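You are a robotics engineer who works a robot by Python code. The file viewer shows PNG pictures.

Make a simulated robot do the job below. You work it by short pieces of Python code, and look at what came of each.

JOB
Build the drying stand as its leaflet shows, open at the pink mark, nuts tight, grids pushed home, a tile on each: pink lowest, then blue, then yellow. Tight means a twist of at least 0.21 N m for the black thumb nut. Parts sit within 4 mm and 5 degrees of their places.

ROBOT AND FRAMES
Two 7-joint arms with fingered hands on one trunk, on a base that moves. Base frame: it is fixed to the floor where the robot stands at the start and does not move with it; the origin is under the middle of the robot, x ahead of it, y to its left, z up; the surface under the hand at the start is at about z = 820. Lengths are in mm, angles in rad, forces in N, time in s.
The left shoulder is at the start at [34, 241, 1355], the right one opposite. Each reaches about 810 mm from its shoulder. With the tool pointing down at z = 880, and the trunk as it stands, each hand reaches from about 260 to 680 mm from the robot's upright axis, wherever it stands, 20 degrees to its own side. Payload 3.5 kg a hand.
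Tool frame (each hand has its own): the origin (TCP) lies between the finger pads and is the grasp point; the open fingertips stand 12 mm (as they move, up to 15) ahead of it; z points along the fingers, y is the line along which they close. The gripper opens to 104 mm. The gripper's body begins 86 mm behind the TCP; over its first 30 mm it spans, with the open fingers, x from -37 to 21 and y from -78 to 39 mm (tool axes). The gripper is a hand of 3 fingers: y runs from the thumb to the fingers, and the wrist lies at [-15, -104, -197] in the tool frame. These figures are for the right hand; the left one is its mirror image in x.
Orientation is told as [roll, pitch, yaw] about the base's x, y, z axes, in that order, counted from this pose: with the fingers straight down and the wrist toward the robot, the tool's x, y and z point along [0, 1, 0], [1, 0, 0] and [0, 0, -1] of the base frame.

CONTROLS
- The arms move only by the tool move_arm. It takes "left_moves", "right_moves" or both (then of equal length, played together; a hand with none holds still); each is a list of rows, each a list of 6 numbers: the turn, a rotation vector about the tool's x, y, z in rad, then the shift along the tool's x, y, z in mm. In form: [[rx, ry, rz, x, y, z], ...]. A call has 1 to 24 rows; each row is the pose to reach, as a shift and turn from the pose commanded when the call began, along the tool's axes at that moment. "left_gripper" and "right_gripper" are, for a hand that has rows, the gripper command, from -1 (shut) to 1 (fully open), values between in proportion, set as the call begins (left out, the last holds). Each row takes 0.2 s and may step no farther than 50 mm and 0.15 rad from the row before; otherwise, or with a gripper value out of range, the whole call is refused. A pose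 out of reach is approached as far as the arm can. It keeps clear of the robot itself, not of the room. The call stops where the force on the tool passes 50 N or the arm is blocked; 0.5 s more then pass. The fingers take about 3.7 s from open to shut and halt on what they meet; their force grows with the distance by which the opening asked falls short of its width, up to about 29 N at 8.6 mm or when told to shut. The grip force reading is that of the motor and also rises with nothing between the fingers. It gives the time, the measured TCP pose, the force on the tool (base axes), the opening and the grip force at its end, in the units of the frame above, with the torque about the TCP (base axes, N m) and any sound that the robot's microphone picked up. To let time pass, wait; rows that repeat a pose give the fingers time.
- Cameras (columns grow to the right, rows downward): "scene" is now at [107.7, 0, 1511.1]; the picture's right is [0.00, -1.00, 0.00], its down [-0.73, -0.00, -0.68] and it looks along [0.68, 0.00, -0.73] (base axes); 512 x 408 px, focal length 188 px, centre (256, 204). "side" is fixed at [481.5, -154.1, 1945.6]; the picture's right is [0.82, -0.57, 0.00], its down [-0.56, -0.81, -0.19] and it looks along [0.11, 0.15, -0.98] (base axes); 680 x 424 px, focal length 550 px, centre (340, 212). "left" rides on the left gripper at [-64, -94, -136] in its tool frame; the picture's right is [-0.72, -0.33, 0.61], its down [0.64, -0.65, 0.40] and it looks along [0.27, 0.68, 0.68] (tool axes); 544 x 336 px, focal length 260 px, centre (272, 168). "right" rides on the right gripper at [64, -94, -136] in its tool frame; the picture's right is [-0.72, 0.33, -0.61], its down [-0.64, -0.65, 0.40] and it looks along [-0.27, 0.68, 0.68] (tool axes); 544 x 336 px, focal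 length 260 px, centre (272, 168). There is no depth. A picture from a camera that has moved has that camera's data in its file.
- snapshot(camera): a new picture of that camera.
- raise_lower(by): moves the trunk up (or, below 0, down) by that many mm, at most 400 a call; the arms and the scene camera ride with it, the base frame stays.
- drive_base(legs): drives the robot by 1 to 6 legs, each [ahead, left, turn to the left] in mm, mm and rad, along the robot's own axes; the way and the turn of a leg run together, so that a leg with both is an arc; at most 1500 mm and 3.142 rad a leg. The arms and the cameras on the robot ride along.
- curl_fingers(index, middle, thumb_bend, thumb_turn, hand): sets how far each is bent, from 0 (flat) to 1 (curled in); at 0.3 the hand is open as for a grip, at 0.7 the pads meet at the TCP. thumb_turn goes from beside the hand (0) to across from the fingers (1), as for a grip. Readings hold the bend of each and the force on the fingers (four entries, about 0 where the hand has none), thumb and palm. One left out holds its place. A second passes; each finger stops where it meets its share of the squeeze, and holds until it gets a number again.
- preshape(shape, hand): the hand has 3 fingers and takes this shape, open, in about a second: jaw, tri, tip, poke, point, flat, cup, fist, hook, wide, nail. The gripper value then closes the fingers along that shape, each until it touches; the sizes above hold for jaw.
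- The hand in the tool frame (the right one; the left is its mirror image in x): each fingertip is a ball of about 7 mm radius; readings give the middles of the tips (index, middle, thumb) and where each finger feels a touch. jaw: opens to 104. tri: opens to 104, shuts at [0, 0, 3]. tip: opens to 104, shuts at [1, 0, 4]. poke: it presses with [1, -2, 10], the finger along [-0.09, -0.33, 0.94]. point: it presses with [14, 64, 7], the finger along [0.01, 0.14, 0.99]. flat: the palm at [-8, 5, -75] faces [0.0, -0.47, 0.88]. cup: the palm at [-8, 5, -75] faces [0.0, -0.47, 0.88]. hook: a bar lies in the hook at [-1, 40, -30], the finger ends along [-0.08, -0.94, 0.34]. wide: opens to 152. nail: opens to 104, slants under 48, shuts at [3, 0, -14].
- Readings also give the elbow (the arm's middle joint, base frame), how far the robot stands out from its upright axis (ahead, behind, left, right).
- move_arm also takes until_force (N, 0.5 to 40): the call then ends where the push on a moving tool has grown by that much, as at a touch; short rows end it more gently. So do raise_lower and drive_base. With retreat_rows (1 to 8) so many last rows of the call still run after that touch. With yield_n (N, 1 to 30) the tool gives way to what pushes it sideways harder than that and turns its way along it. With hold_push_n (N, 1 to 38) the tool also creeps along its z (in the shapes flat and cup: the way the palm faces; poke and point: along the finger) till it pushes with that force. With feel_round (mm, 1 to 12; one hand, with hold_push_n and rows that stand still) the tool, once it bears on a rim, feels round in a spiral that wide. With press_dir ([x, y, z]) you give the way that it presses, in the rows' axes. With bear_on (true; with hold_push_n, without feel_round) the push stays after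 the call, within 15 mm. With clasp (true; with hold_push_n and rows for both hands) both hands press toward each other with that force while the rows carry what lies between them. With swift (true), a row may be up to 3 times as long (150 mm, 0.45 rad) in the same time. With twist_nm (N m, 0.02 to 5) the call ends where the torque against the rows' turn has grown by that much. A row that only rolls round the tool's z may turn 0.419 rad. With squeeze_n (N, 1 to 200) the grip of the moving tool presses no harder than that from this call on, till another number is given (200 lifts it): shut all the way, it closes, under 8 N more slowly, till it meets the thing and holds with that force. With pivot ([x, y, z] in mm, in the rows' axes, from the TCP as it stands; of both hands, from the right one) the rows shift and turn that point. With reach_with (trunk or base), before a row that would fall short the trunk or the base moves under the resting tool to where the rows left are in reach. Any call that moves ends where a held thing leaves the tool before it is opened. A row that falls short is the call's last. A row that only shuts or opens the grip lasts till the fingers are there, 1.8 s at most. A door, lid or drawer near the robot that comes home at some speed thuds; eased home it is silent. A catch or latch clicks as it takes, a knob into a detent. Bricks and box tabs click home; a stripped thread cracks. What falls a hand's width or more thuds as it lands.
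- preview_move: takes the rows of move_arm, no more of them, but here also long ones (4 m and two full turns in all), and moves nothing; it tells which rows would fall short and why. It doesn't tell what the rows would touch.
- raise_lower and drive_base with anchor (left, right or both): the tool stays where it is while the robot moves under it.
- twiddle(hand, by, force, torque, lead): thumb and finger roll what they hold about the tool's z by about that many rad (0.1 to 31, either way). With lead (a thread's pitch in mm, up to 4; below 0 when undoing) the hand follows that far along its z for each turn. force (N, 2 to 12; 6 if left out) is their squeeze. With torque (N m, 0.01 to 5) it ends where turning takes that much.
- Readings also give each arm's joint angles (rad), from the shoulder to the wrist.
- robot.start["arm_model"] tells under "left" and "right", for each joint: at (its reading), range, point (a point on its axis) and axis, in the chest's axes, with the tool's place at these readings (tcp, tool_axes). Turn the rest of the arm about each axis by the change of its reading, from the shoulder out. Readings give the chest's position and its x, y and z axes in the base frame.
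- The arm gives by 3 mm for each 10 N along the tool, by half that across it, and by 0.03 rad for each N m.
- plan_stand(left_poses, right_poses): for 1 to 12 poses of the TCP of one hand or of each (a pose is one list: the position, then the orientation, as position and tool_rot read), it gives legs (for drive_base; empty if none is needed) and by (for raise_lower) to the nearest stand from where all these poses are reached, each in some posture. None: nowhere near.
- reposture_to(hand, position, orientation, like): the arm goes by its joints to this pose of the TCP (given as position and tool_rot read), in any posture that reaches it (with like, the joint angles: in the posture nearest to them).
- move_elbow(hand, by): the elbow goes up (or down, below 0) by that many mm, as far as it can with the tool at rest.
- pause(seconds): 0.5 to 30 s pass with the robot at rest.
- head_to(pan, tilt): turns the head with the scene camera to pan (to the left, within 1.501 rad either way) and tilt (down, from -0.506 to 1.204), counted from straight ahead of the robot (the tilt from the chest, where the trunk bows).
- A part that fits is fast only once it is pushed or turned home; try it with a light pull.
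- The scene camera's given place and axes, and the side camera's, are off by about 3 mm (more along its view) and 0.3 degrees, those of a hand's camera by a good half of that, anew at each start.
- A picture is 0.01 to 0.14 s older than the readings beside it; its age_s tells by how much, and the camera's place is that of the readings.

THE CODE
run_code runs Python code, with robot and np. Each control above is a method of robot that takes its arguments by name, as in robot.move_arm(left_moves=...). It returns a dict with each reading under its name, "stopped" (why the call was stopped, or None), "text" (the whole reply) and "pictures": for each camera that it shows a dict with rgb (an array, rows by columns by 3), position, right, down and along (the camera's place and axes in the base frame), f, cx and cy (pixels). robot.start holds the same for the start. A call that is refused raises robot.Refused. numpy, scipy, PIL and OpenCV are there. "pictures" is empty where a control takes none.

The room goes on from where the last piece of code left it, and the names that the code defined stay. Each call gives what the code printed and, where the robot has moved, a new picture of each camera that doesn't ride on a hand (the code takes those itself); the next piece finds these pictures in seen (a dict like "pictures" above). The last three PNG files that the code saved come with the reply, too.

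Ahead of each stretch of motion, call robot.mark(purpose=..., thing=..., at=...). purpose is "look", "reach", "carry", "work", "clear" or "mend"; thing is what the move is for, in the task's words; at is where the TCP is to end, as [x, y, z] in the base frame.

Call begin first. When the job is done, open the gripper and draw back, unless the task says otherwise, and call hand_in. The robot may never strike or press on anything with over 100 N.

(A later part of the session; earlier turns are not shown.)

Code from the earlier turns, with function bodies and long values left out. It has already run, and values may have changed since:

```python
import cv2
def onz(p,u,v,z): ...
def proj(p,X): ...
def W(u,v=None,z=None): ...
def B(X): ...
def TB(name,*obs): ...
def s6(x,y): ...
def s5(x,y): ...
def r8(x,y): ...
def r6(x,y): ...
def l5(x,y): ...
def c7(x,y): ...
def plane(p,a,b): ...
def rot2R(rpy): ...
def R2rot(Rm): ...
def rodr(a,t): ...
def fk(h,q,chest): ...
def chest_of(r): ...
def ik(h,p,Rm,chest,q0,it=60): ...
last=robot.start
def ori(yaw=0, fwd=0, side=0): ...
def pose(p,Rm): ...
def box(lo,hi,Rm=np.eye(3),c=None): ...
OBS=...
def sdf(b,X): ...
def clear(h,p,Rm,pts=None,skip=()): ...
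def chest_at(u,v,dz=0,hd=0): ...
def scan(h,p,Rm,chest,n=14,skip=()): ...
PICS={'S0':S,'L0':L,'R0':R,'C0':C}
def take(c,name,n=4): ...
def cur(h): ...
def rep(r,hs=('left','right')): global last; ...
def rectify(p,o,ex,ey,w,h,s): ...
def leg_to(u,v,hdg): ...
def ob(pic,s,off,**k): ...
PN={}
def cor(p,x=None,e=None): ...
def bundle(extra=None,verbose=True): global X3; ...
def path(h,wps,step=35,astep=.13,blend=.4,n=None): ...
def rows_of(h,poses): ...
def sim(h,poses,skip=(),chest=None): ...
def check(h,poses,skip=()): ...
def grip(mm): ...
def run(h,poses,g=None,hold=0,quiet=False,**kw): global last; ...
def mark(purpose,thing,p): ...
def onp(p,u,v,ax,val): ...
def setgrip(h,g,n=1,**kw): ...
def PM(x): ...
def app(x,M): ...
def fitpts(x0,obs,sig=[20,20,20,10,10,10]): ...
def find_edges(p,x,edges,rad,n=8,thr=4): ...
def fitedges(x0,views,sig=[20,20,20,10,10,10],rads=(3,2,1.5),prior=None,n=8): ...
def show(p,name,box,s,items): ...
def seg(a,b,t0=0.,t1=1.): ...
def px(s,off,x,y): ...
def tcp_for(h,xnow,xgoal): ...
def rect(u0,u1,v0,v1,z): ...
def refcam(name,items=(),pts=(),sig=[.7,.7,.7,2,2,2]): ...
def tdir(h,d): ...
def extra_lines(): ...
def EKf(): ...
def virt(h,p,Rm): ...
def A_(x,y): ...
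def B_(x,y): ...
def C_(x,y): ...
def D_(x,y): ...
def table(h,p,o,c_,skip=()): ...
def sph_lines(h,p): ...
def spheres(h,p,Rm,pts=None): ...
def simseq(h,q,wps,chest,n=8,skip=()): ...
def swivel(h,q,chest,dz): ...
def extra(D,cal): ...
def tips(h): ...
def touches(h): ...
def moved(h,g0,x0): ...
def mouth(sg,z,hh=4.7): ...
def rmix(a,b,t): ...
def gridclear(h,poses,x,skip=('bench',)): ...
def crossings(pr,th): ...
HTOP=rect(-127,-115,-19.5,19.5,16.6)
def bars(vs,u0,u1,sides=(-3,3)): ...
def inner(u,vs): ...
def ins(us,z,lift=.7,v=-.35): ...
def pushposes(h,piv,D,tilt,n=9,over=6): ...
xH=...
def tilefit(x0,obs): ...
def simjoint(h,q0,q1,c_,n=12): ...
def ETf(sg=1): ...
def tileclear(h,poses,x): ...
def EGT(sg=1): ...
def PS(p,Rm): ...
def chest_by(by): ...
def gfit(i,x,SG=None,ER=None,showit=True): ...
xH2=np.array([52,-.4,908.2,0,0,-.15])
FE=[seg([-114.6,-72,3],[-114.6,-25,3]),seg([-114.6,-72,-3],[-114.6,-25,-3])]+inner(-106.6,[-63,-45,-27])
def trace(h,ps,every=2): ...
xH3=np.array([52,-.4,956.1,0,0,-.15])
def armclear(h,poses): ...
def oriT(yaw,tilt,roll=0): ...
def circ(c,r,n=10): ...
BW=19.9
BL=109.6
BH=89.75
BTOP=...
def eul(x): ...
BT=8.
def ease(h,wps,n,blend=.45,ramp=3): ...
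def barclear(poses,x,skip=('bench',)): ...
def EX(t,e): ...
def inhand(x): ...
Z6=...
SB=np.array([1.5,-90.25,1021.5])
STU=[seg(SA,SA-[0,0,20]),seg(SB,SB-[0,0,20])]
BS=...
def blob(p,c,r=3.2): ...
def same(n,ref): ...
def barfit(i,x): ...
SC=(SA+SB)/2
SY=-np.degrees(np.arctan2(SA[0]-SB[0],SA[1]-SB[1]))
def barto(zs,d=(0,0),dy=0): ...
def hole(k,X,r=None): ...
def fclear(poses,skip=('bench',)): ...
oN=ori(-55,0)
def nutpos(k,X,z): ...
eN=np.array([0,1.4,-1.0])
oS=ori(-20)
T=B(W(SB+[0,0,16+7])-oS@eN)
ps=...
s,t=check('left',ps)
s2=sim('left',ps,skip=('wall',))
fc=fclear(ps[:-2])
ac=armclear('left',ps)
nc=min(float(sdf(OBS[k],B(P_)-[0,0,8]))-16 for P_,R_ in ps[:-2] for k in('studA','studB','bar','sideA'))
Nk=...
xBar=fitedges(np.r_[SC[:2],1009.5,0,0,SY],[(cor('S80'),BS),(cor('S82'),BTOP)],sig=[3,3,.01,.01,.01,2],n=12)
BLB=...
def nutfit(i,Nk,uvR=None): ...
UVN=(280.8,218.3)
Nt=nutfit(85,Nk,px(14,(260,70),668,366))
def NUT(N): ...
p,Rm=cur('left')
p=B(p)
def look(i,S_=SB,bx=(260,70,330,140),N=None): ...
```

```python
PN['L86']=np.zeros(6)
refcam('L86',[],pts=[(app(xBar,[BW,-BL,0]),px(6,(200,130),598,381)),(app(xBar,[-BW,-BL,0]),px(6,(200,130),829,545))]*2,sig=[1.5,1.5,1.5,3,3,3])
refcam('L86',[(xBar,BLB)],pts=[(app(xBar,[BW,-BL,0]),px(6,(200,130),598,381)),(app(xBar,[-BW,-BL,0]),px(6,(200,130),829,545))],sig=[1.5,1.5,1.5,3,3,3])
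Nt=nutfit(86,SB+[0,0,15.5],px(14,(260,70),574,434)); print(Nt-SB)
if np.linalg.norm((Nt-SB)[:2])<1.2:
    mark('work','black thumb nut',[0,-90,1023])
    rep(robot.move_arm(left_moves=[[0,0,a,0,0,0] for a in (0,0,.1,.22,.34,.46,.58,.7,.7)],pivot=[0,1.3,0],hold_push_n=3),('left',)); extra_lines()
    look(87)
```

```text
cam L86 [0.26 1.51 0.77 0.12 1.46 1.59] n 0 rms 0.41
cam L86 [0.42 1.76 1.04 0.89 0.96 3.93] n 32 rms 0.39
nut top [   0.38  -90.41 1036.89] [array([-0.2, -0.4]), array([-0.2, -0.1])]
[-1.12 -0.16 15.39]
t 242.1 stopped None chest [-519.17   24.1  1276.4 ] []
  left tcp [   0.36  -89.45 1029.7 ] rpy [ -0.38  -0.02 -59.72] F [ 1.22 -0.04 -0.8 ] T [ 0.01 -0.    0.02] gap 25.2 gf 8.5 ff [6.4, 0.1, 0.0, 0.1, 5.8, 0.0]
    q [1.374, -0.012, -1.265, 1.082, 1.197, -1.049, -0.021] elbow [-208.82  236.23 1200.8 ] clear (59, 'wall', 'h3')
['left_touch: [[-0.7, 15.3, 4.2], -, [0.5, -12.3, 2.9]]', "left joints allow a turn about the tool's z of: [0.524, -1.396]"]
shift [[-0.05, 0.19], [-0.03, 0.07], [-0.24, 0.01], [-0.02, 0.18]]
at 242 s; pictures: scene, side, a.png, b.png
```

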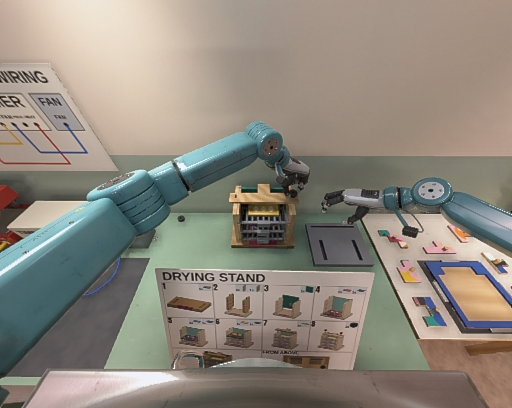

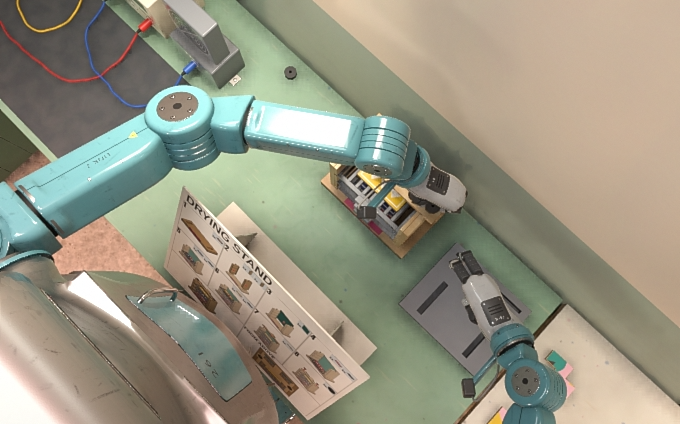

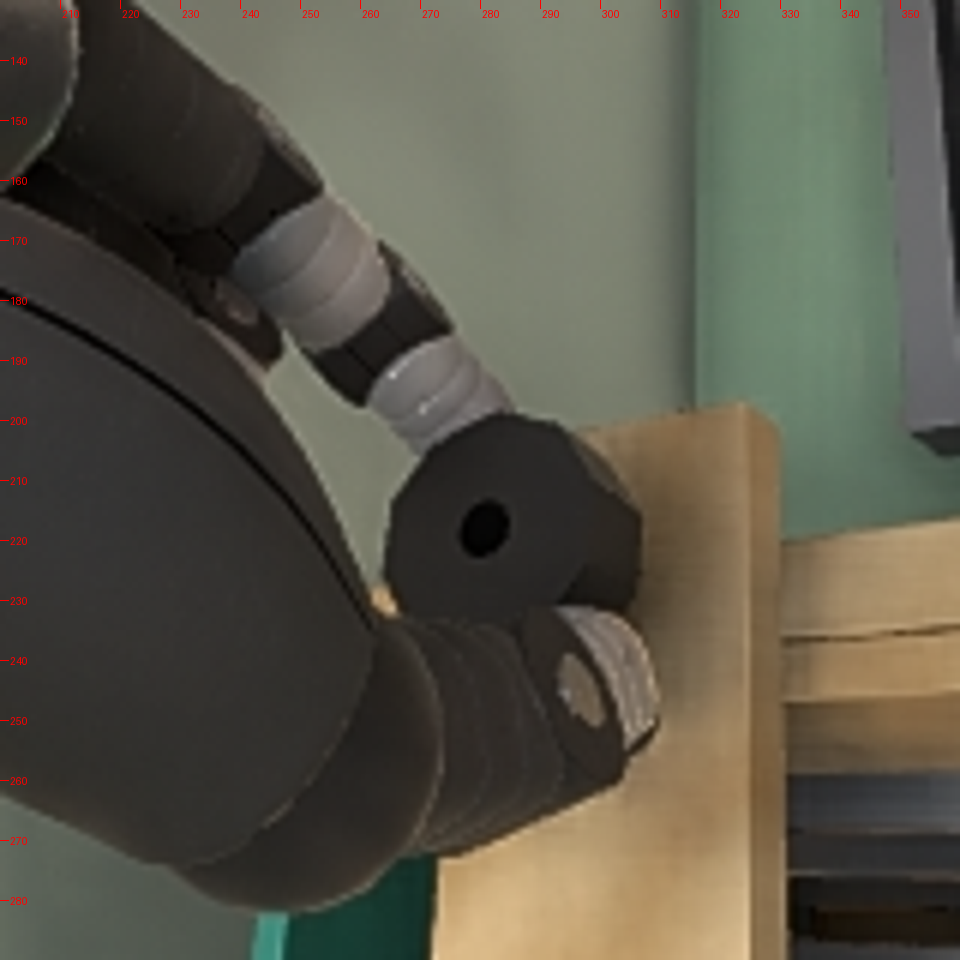

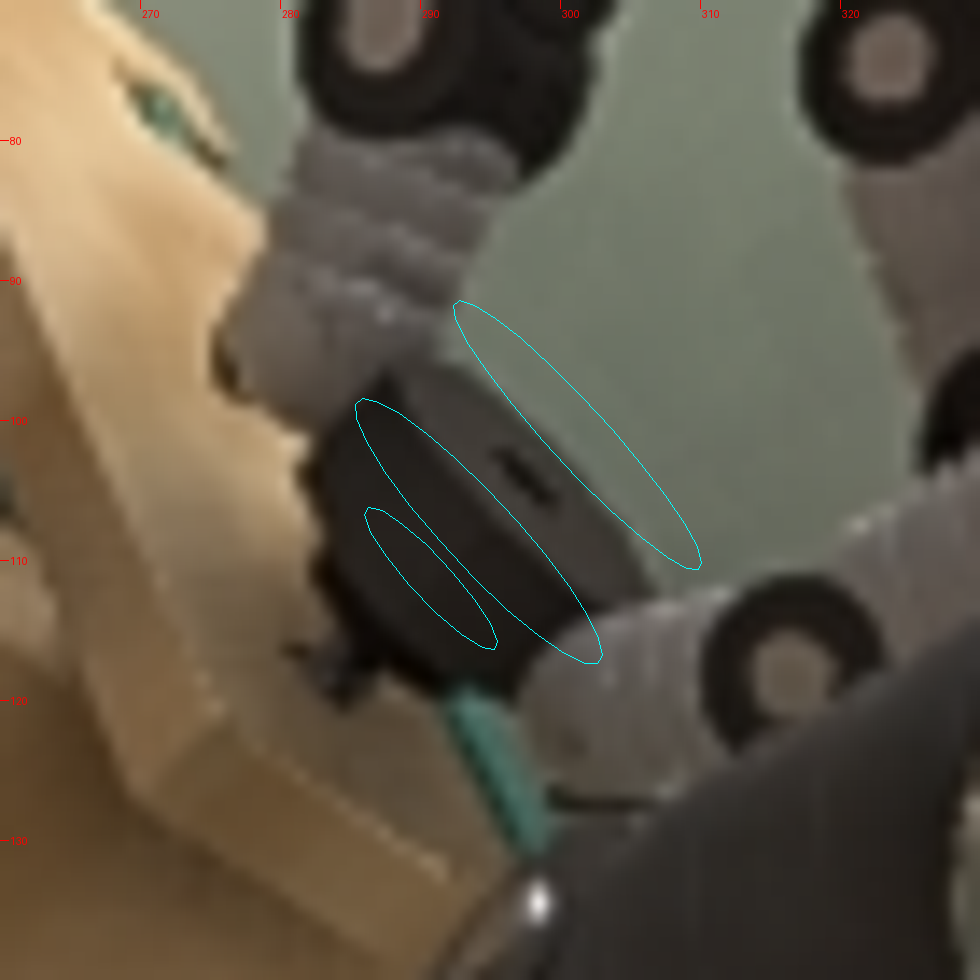

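```python
def nutz(i,S_,z0):
    oR=hole(f'R{i}',np.r_[S_[:2],z0],r=3.5); zs=np.arange(z0-5,z0+5,.05); d=[np.linalg.norm(proj(oR[0],W(np.r_[S_[:2],z]))-oR[1:]) for z in zs]; z=zs[np.argmin(d)]; print('nut top z',round(z,2),'miss px',round(min(d),2)); return z
z0=nutz(87,SB,1031.5)
p,Rm=cur('left'); p=B(p)
run('left',[(W(p+[.25,0,-dd]),Rm) for dd in (1,2,3,4)],until_force=2)
look(88); z1=nutz(88,SB,z0+B(cur('left')[0])[2]-p[2])
```

```text
nut top z 1031.9 miss px 0.43
t 243.6 stopped stopped in row 4 (left hand): the force on the tool changed by as much as was asked; the commanded pose now lies on the row's line, as far along as the tool got chest [-519.35   24.24 1276.4 ] []
  left tcp [   0.57  -88.37 1029.2 ] rpy [ -0.48  -0.08 -59.5 ] F [0.92 0.53 1.6 ] T [ 0.   -0.03 -0.01] gap 25.2 gf 8.4 ff [6.0, 0.0, 0.1, 0.1, 6.2, 0.0]
    q [1.37, -0.016, -1.265, 1.075, 1.194, -1.045, -0.023] elbow [-207.83  232.97 1202.4 ] clear (59, 'wall', 'h3')
shift [[-0.04, 0.23], [-0.05, 0.28], [-0.24, 0.13], [-0.08, 0.46]]
nut top z 1026.4 miss px 0.83
at 244 s; pictures: scene, side, a.png, b.png
```

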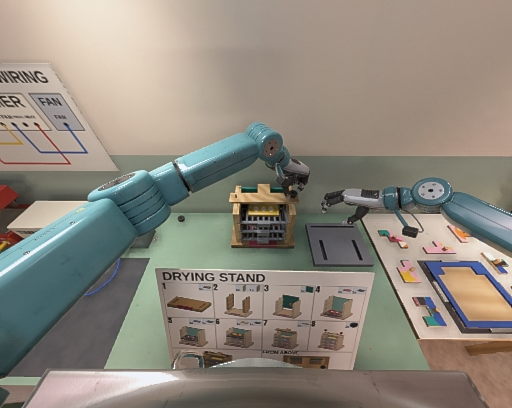

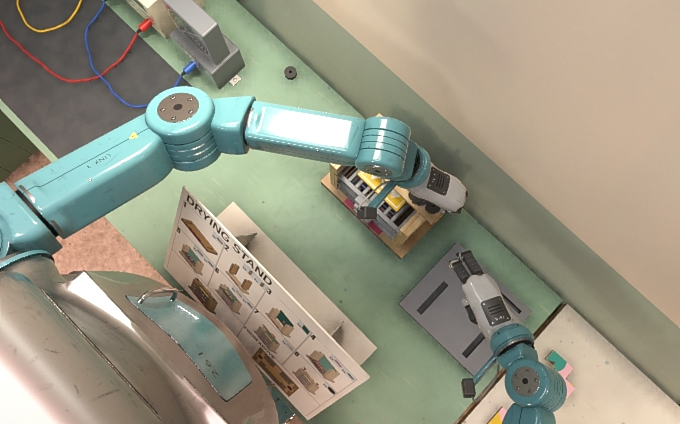

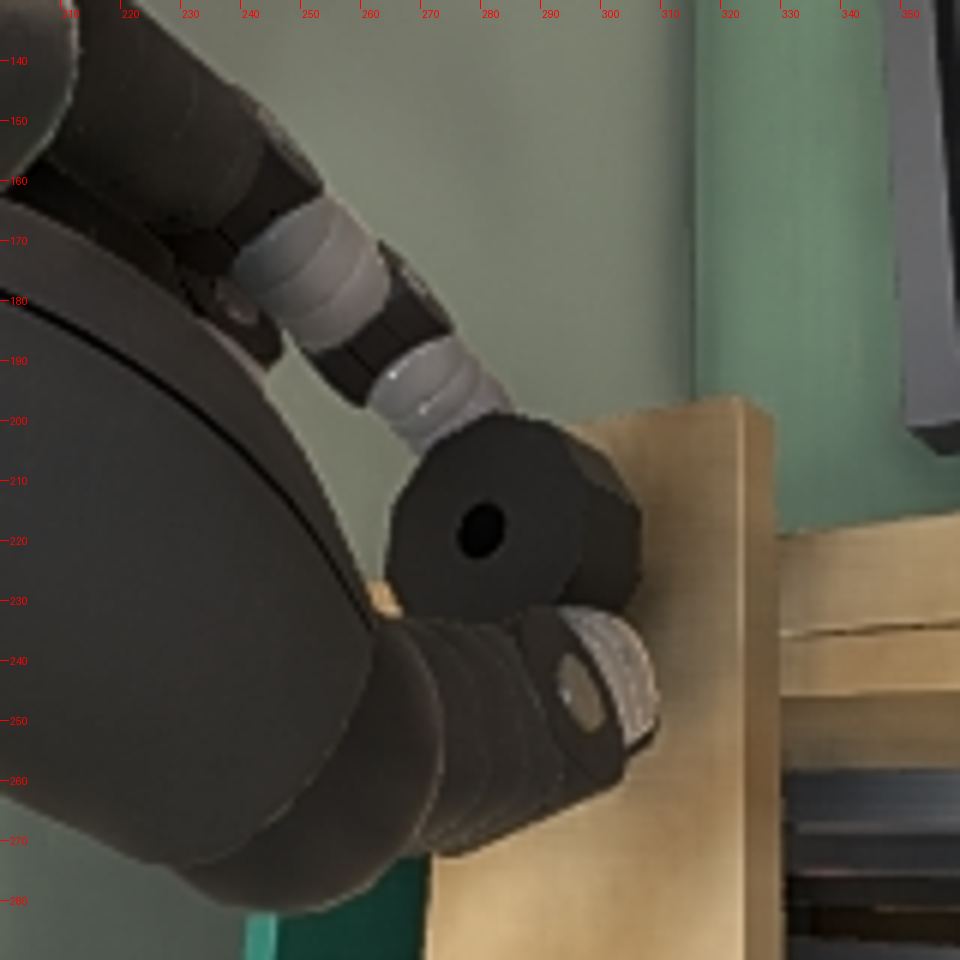

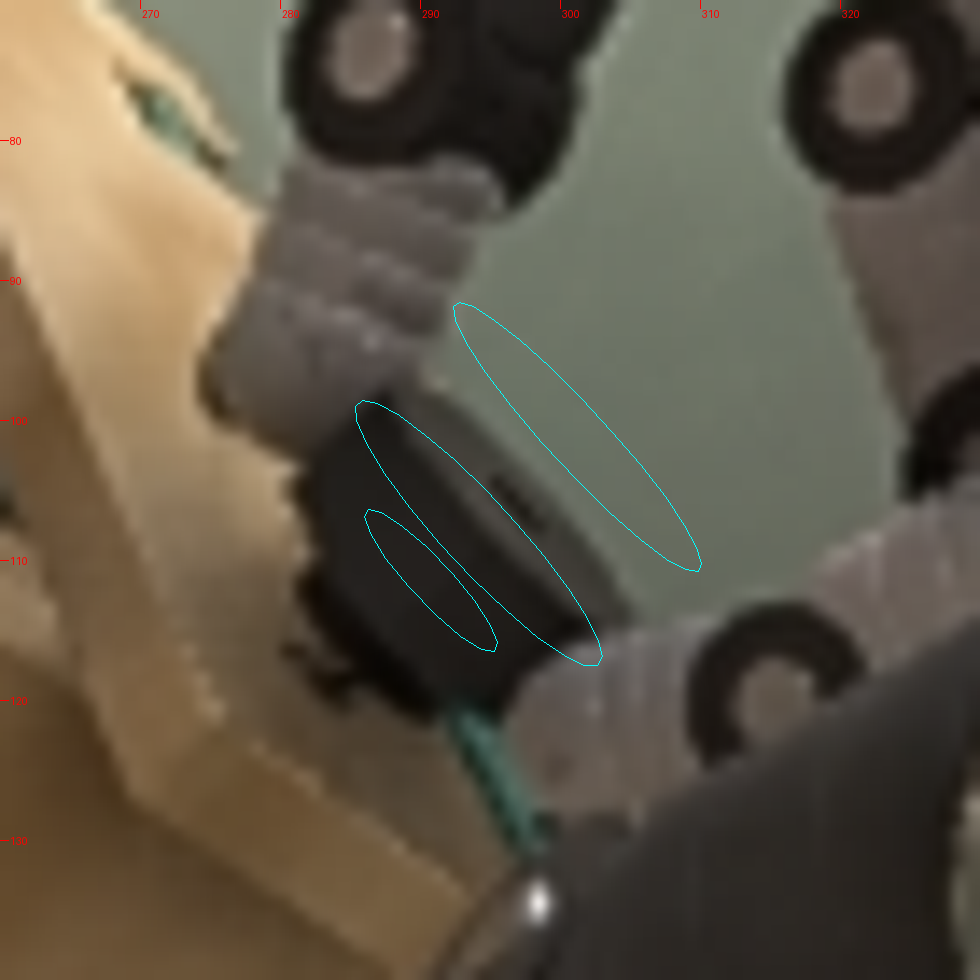

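```python
rep(robot.twiddle(hand='left',by=6.3,force=6,torque=0.3,lead=1.3),('left',)); extra_lines(); print(last['left_fingertips']); print(last['text'].split('\n')[-3:])
look(89,N=np.r_[SB[:2],1029.6])
```

```text
t 268.0 stopped None chest [-519.27   24.12 1276.4 ] []
  left tcp [  -0.94  -88.27 1027.1 ] rpy [ -0.38  -0.02 -60.01] F [-0.47 -0.31  0.3 ] T [ 0.04  0.   -0.03] gap 35.4 gf 0.1 ff [0.0, 0.0, 0.0, 0.0, 0.0, 0.0]
    q [1.368, -0.016, -1.265, 1.072, 1.199, -1.045, -0.035] elbow [-206.87  230.64 1200.2 ] clear (61, 'wall', 'h3')
['fingers rolled: 6.283', 'strokes: 12']
[[-0.3, 24.1, 2.7], [8.3, -3.8, -51.7], [-0.1, -21.8, 2.3]]
['head pan, tilt: [0.0, 0.822]', 'fingers rolled: 6.283', 'strokes: 12']
shift [[-0.09, 0.35], [-0.24, 0.1], [-0.15, 0.1], [-0.08, 0.22]]
at 268 s; pictures: scene, side, a.png, b.png
```

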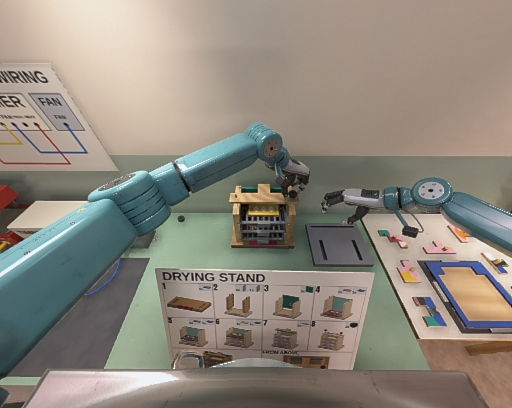

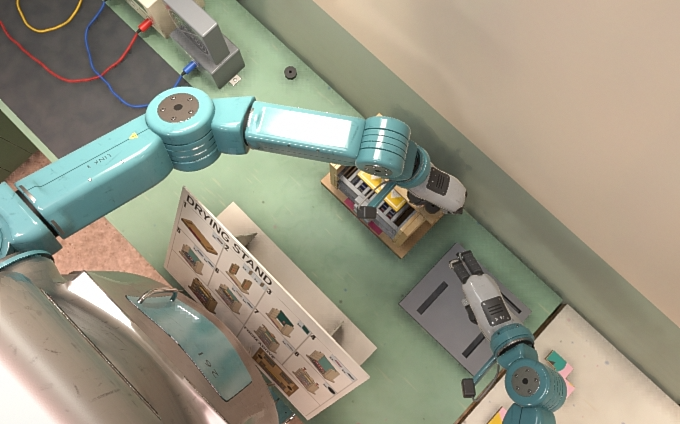

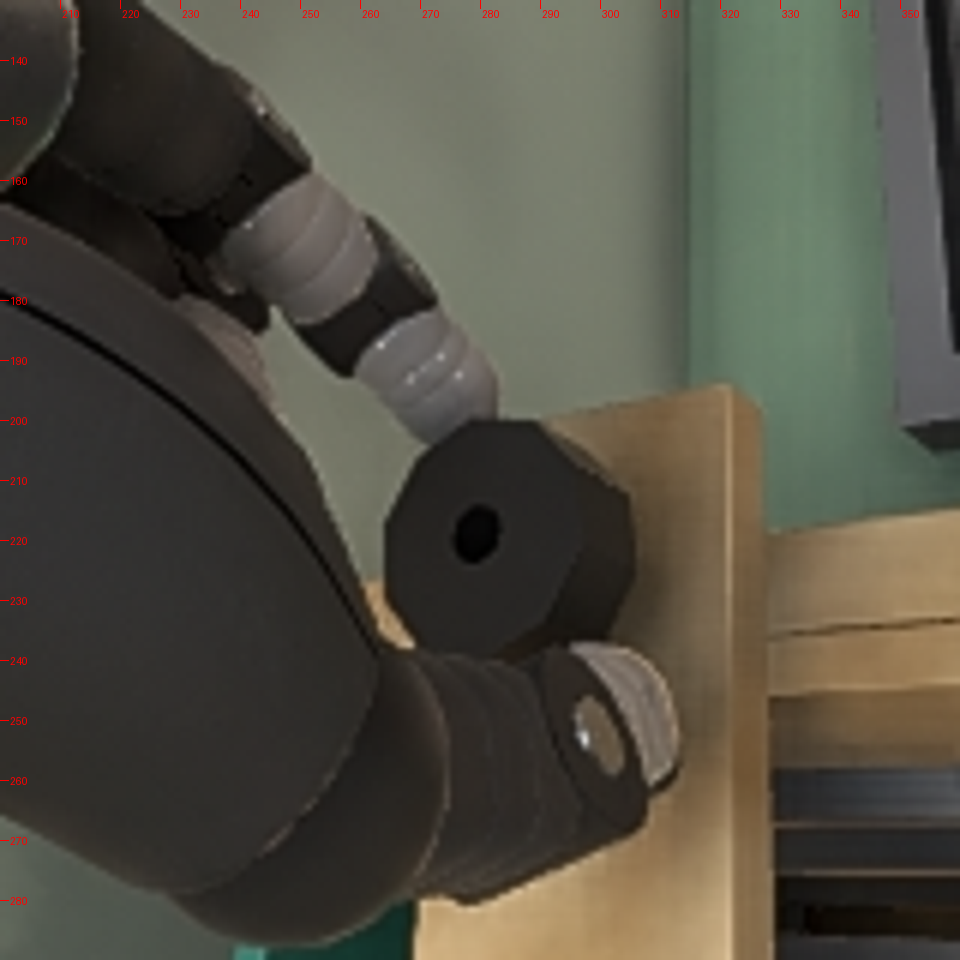

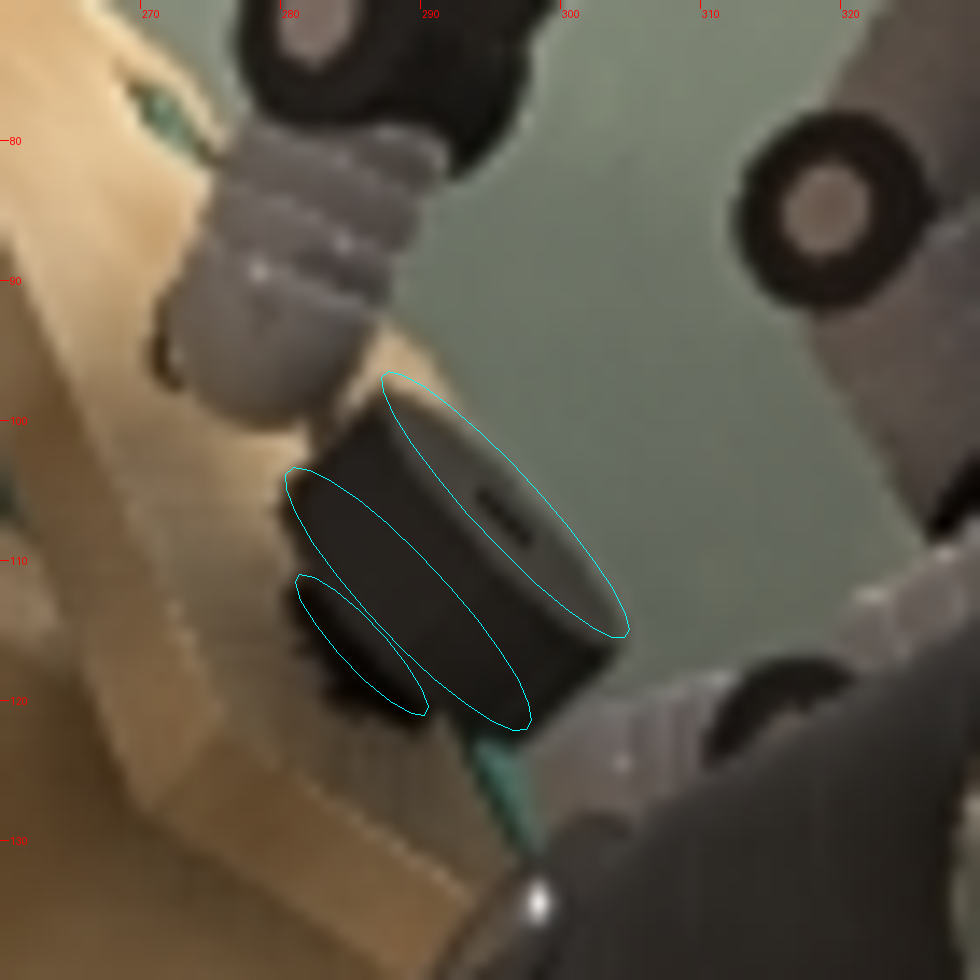

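```python
import time; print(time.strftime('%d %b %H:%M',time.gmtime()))
rep(robot.twiddle(hand='left',by=31,force=6,torque=0.3,lead=1.1),('left',)); print(last['left_fingertips']); print(last['text'].split('\n')[-5:])
look(90,N=np.r_[SB[:2],1025]); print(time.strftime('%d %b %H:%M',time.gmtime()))
```

```text
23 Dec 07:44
t 329.6 stopped None chest [-519.17   24.1  1276.4 ] []
  left tcp [  -1.05  -88.35 1027.3 ] rpy [ -0.38  -0.02 -60.01] F [-0.04  0.31 -0.1 ] T [-0.02 -0.01  0.03] gap 29.0 gf 0.0 ff [0.0, 0.0, 0.1, 0.0, 0.0, 0.1]
    q [1.367, -0.016, -1.264, 1.073, 1.197, -1.047, -0.035] elbow [-206.87  230.64 1200.2 ] clear (61, 'wall', 'h3')
[[-9.6, 22.2, 4.1], [8.3, -3.0, -50.3], [7.7, -20.1, 3.0]]
['chest position: [184.8, -78.2, 1276.4]', 'chest axes: [[0.9775, 0.196, -0.0778], [-0.1966, 0.9805, 0.0], [0.0763, 0.0153, 0.997]]', 'head pan, tilt: [0.0, 0.822]', 'fingers rolled: 19.478', 'strokes: 30']
shift [[-1.96, -0.09], [-4.53, -1.68], [-0.86, 0.29], [-0.09, 0.5]]
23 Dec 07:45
at 330 s; pictures: scene, side, a.png, b.png
```

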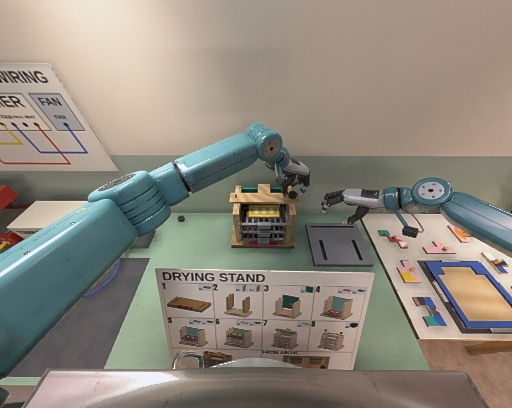

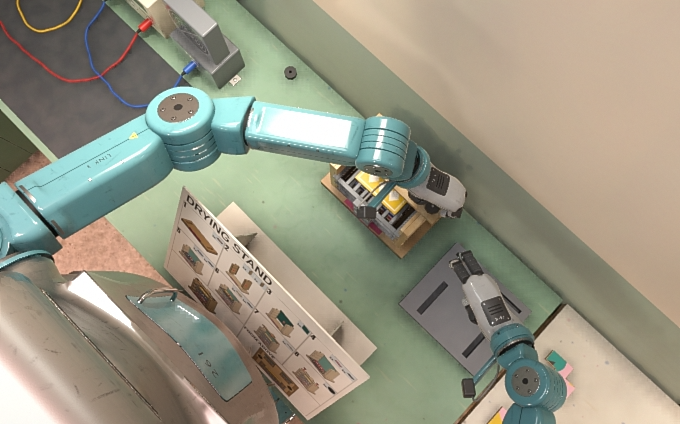

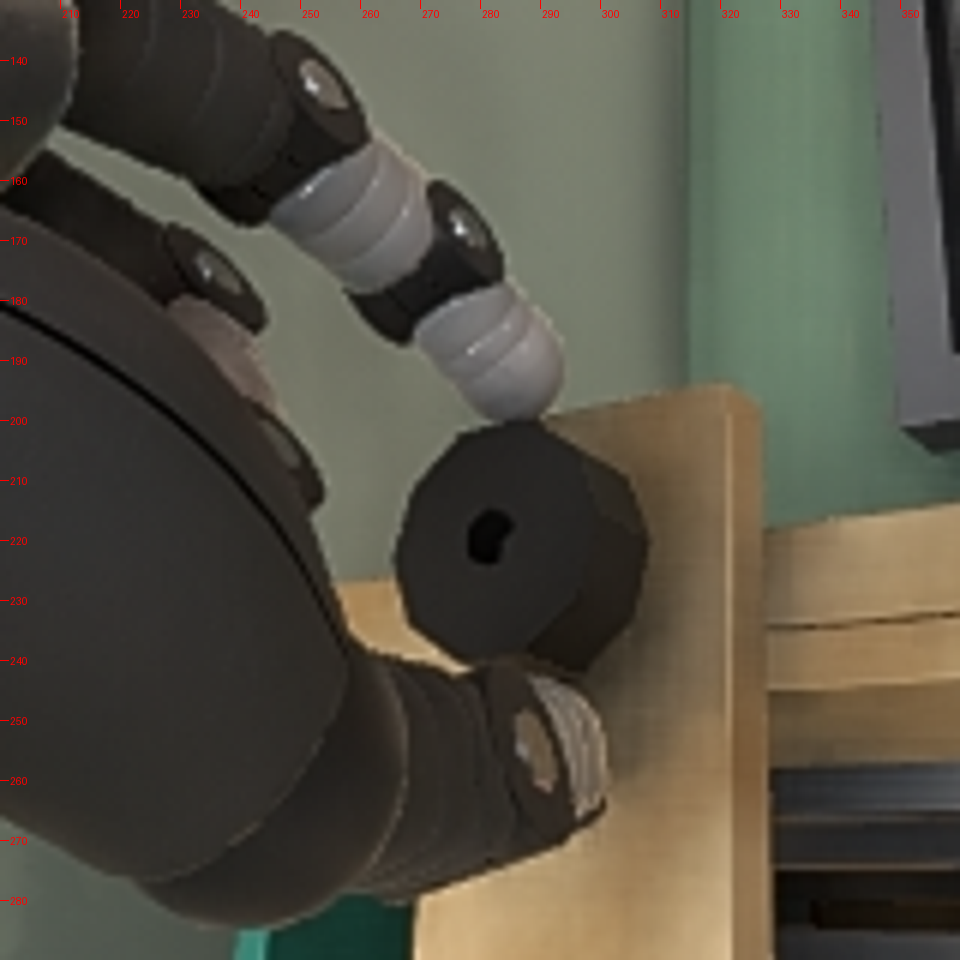

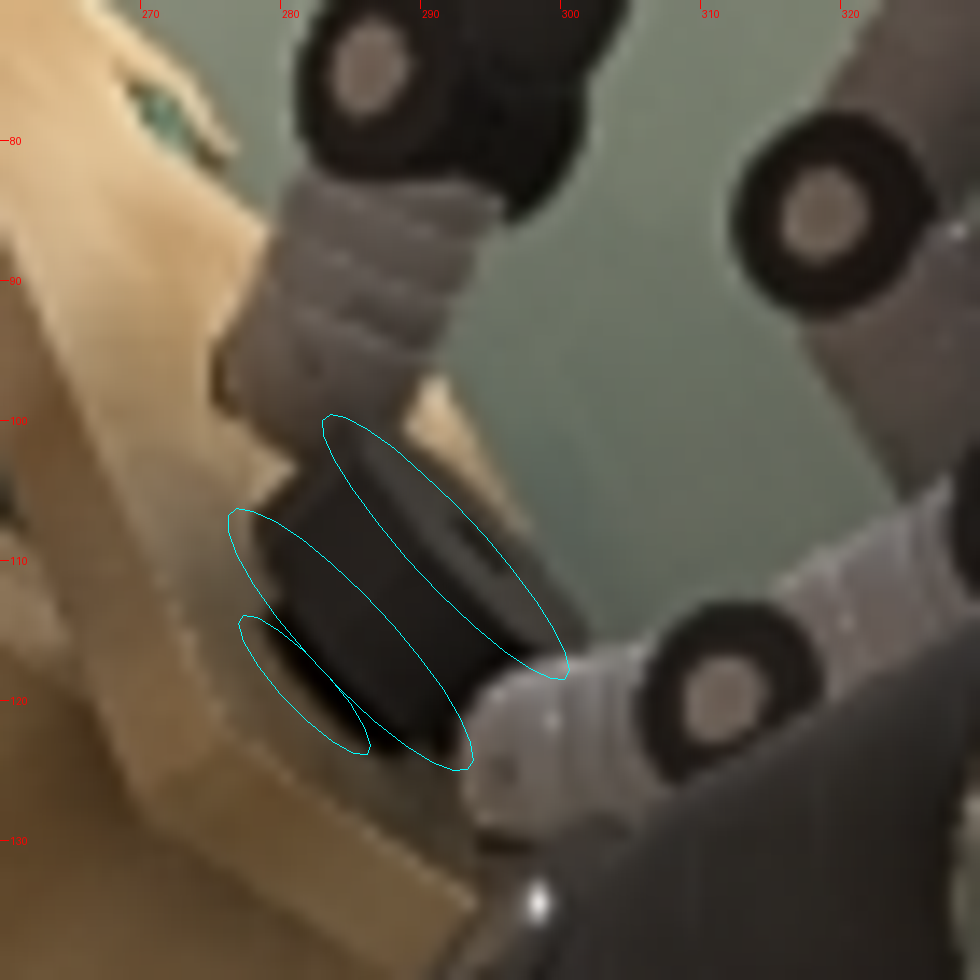

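```python
import inspect
take('right','R91',8); take('left','L91'); take('scene','S91',8); take('side','D91',8)
print([k for k in PICS][-30:])
print(PN.get('R75'),PN.get('R89'),PN.get('R90'))
from PIL import Image
def side2(a,b,name,box=None,s=2):
    ims=[Image.fromarray(PICS[k]['rgb']) for k in (a,b)]
    if box: ims=[i.crop(box) for i in ims]
    ims=[i.resize((int(i.width*s),int(i.height*s)),Image.BICUBIC) for i in ims]
    o=Image.new('RGB',(ims[0].width*2,ims[0].height)); o.paste(ims[0],(0,0)); o.paste(ims[1],(ims[0].width,0)); o.save(name)
side2('R89','R91','a.png',(40,0,380,336),2.8)
side2('S82','S91','b.png',(216,140,316,240),9)
```

```text
['R78', 'S78', 'R79', 'S79', 'L79', 'R80', 'S80', 'L80', 'L81', 'L82', 'S82', 'L83', 'L84', 'L85', 'R85', 'S85', 'L86', 'R86', 'L87', 'R87', 'L88', 'R88', 'L89', 'R89', 'L90', 'R90', 'R91', 'L91', 'S91', 'D91']
[ 0.07  0.26 -0.88 -0.68  0.09  0.21] [ 0.07  0.26 -0.88 -0.16  0.5   0.21] [ 0.07  0.26 -0.88 -0.35  4.8   0.21]
at 330 s; pictures: a.png, b.png
```

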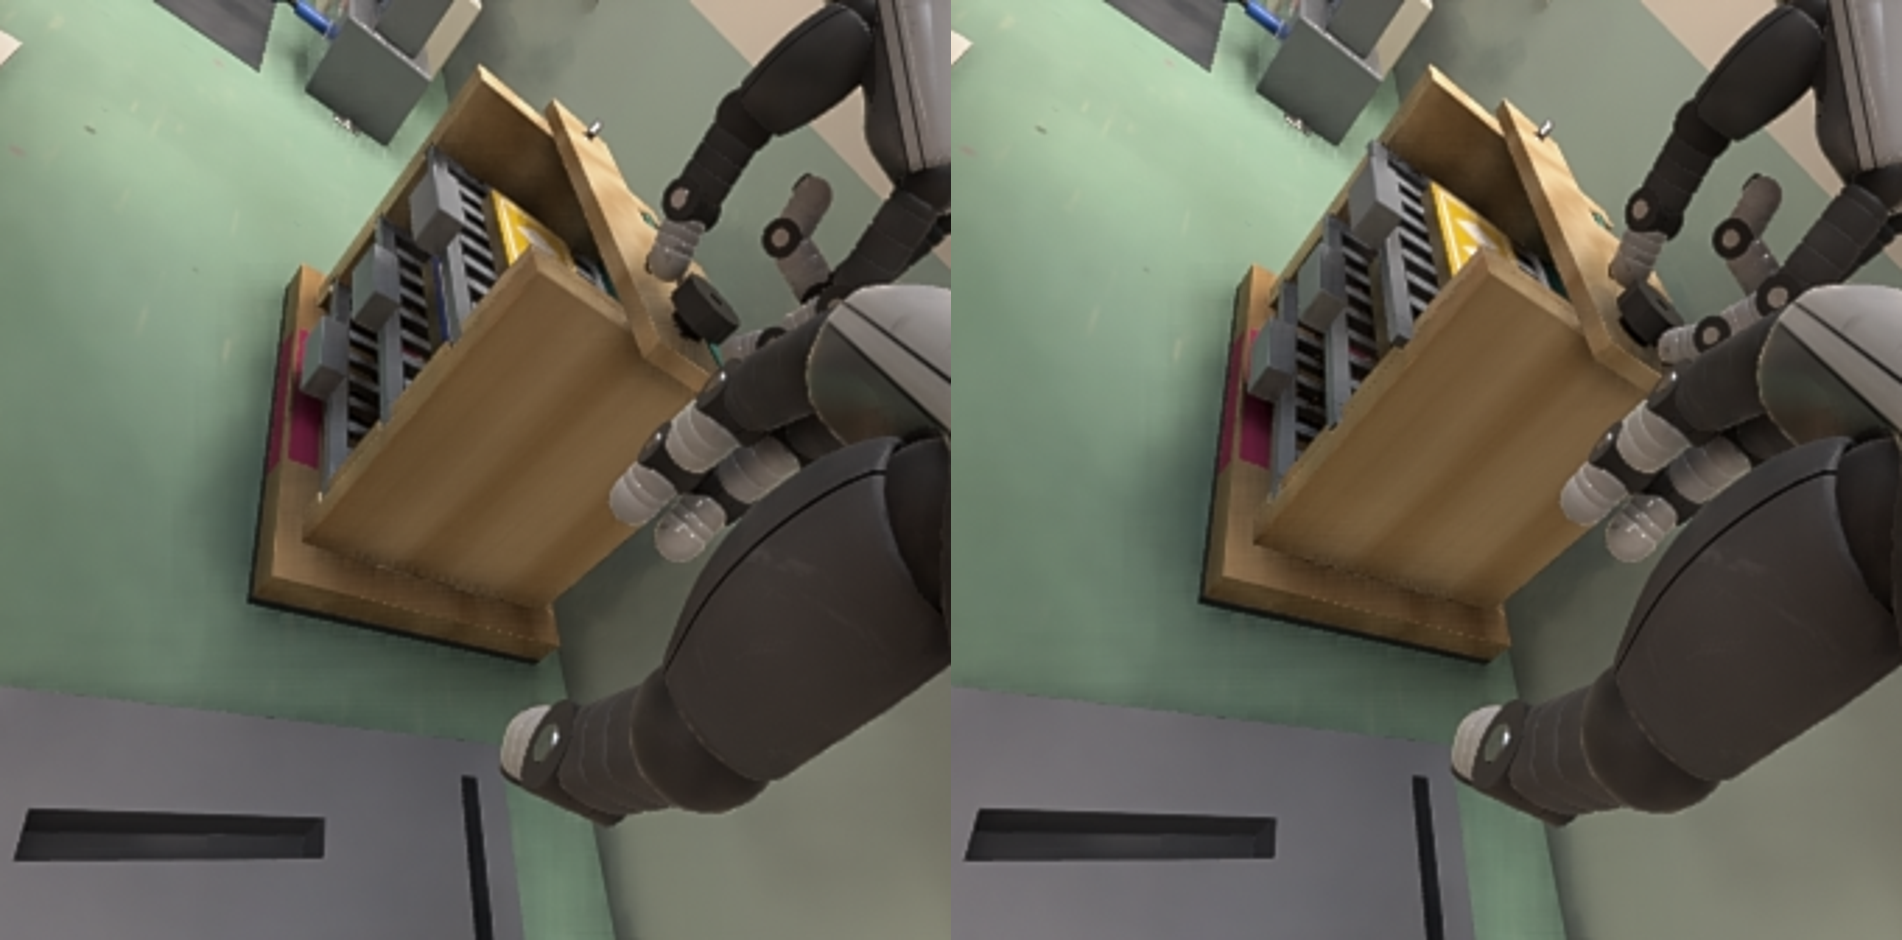

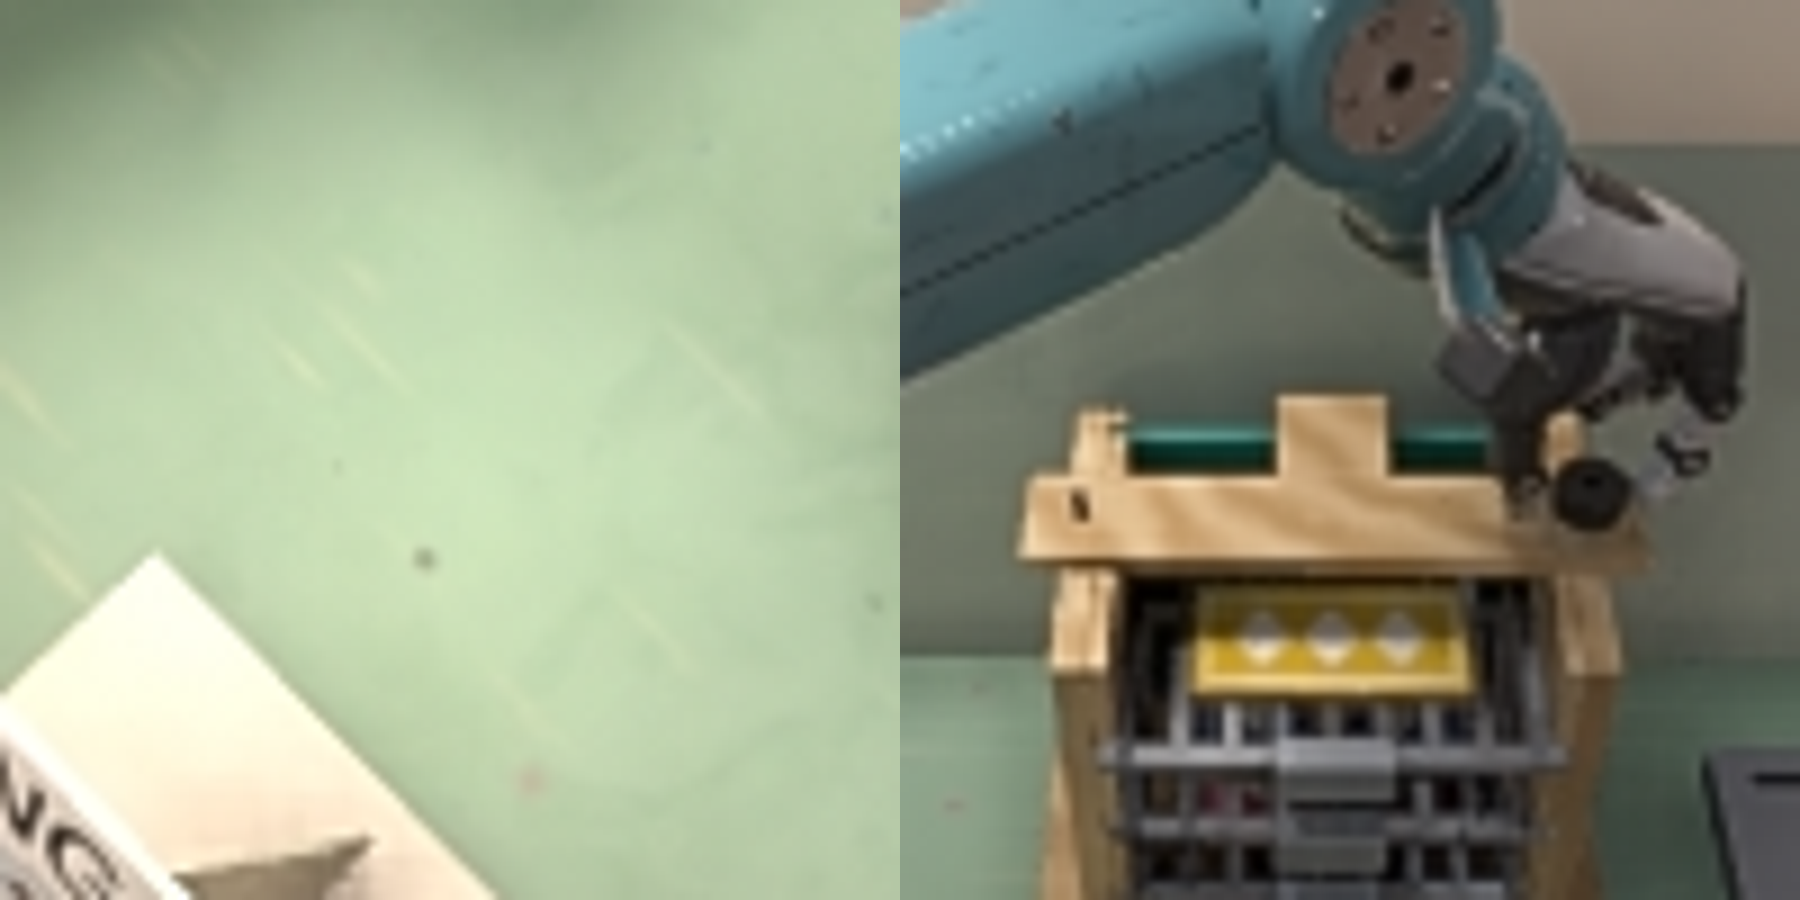

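```python
def same(n,ref):
    for k in('position','right','down','along'): PICS[n][k]=PICS[ref][k]
    a=cv2.cvtColor(PICS[ref]['rgb'],cv2.COLOR_RGB2GRAY).astype(np.float32); b=cv2.cvtColor(PICS[n]['rgb'],cv2.COLOR_RGB2GRAY).astype(np.float32)
    sh=np.array([cv2.phaseCorrelate(a[y:y+50,x:x+50].copy(),b[y:y+50,x:x+50].copy(),cv2.createHanningWindow((50,50),cv2.CV_32F))[0] for x,y in[(135,0),(110,190),(205,205),(135,275)]]); m=np.median(sh,0); print('shift',sh.round(2).tolist())
    PN[n]=PN[ref]+np.r_[0,0,0,m[1],-m[0],0]/.3
same('R91','R75')
print(xH,xH2,xH3); print(FE); print(HTOP)
def grids(n,guess=(0,0,0),name='a.png'):
    xs=[]
    for x,g in zip((xH,xH2,xH3),guess):
        xs.append(fitedges(x+np.r_[g,0,0,0,0,0],[(cor(n),HTOP)],sig=[10,.3,.5,.1,.1,.3],rads=(2,1.5)))
    print('du',[round(a[0]-b[0],1) for a,b in zip(xs,(xH,xH2,xH3))])
    show(cor(n),name,(130,20,270,200),7,[(x,FE+HTOP) for x in xs]); return xs
grids('R89',(0,0,0),'a.png'); grids('R91',(-1,-5,-12),'b.png')
show(cor('R91'),'c.png',(260,70,330,140),14,[(Z6,NUT(np.r_[SB[:2],1025.0]))])
```

```text
shift [[-0.06, 0.03], [-0.01, 0.19], [0.06, -0.04], [-0.23, -0.01]]
[ 52.    -0.4  860.3    0.     0.    -0.15] [ 52.    -0.4  908.2    0.     0.    -0.15] [ 52.    -0.4  956.1    0.     0.    -0.15]
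[[array([-114.6,  -72. ,    3. ]), array([-114.6,  -25. ,    3. ])], [array([-114.6,  -72. ,   -3. ]), array([-114.6,  -25. ,   -3. ])], [array([-106.6,  -65.5,    3. ]), array([-106.6,  -60.5,    3. ])], [array([-106.6,  -47.5,    3. ]), array([-106.6,  -42.5,    3. ])], [array([-106.6,  -29.5,    3. ]), array([-106.6,  -24.5,    3. ])]]
[[array([-126.4,  -19.5,   16.6]), array([-115.6,  -19.5,   16.6])], [array([-115.  ,  -17.55,   16.6 ]), array([-115.  ,   17.55,   16.6 ])], [array([-115.6,   19.5,   16.6]), array([-126.4,   19.5,   16.6])], [array([-127.  ,   17.55,   16.6 ]), array([-127.  ,  -17.55,   16.6 ])]]
edge fit [ 52.71  -0.57 859.33   0.05  -0.04   0.09] sd [0.36 0.37 0.62 0.11 0.11 0.37] n 30 rms 0.44
edge fit [ 51.23  -0.55 906.93   0.05  -0.05   0.21] sd [0.4  0.35 0.61 0.11 0.12 0.48] n 30 rms 0.44
edge fit [ 51.22  -0.54 955.3    0.12  -0.05   0.65] sd [0.68 0.34 0.66 0.18 0.12 0.81] n 32 rms 0.36
du [np.float64(0.7), np.float64(-0.8), np.float64(-0.8)]
edge fit [ 50.76  -0.57 859.12   0.02  -0.05   1.26] sd [0.69 0.36 1.19 0.1  0.12 0.81] n 29 rms 0.28
edge fit [ 48.97  -0.5  906.44  -0.02  -0.06   0.05] sd [0.39 0.32 0.57 0.1  0.12 0.38] n 23 rms 0.6
edge fit [ 45.35  -0.51 954.41   0.07  -0.05   0.39] sd [0.57 0.33 0.64 0.13 0.12 0.7 ] n 25 rms 0.49
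du [np.float64(-1.2), np.float64(-3.0), np.float64(-6.6)]
at 330 s; pictures: a.png, b.png, c.png
```

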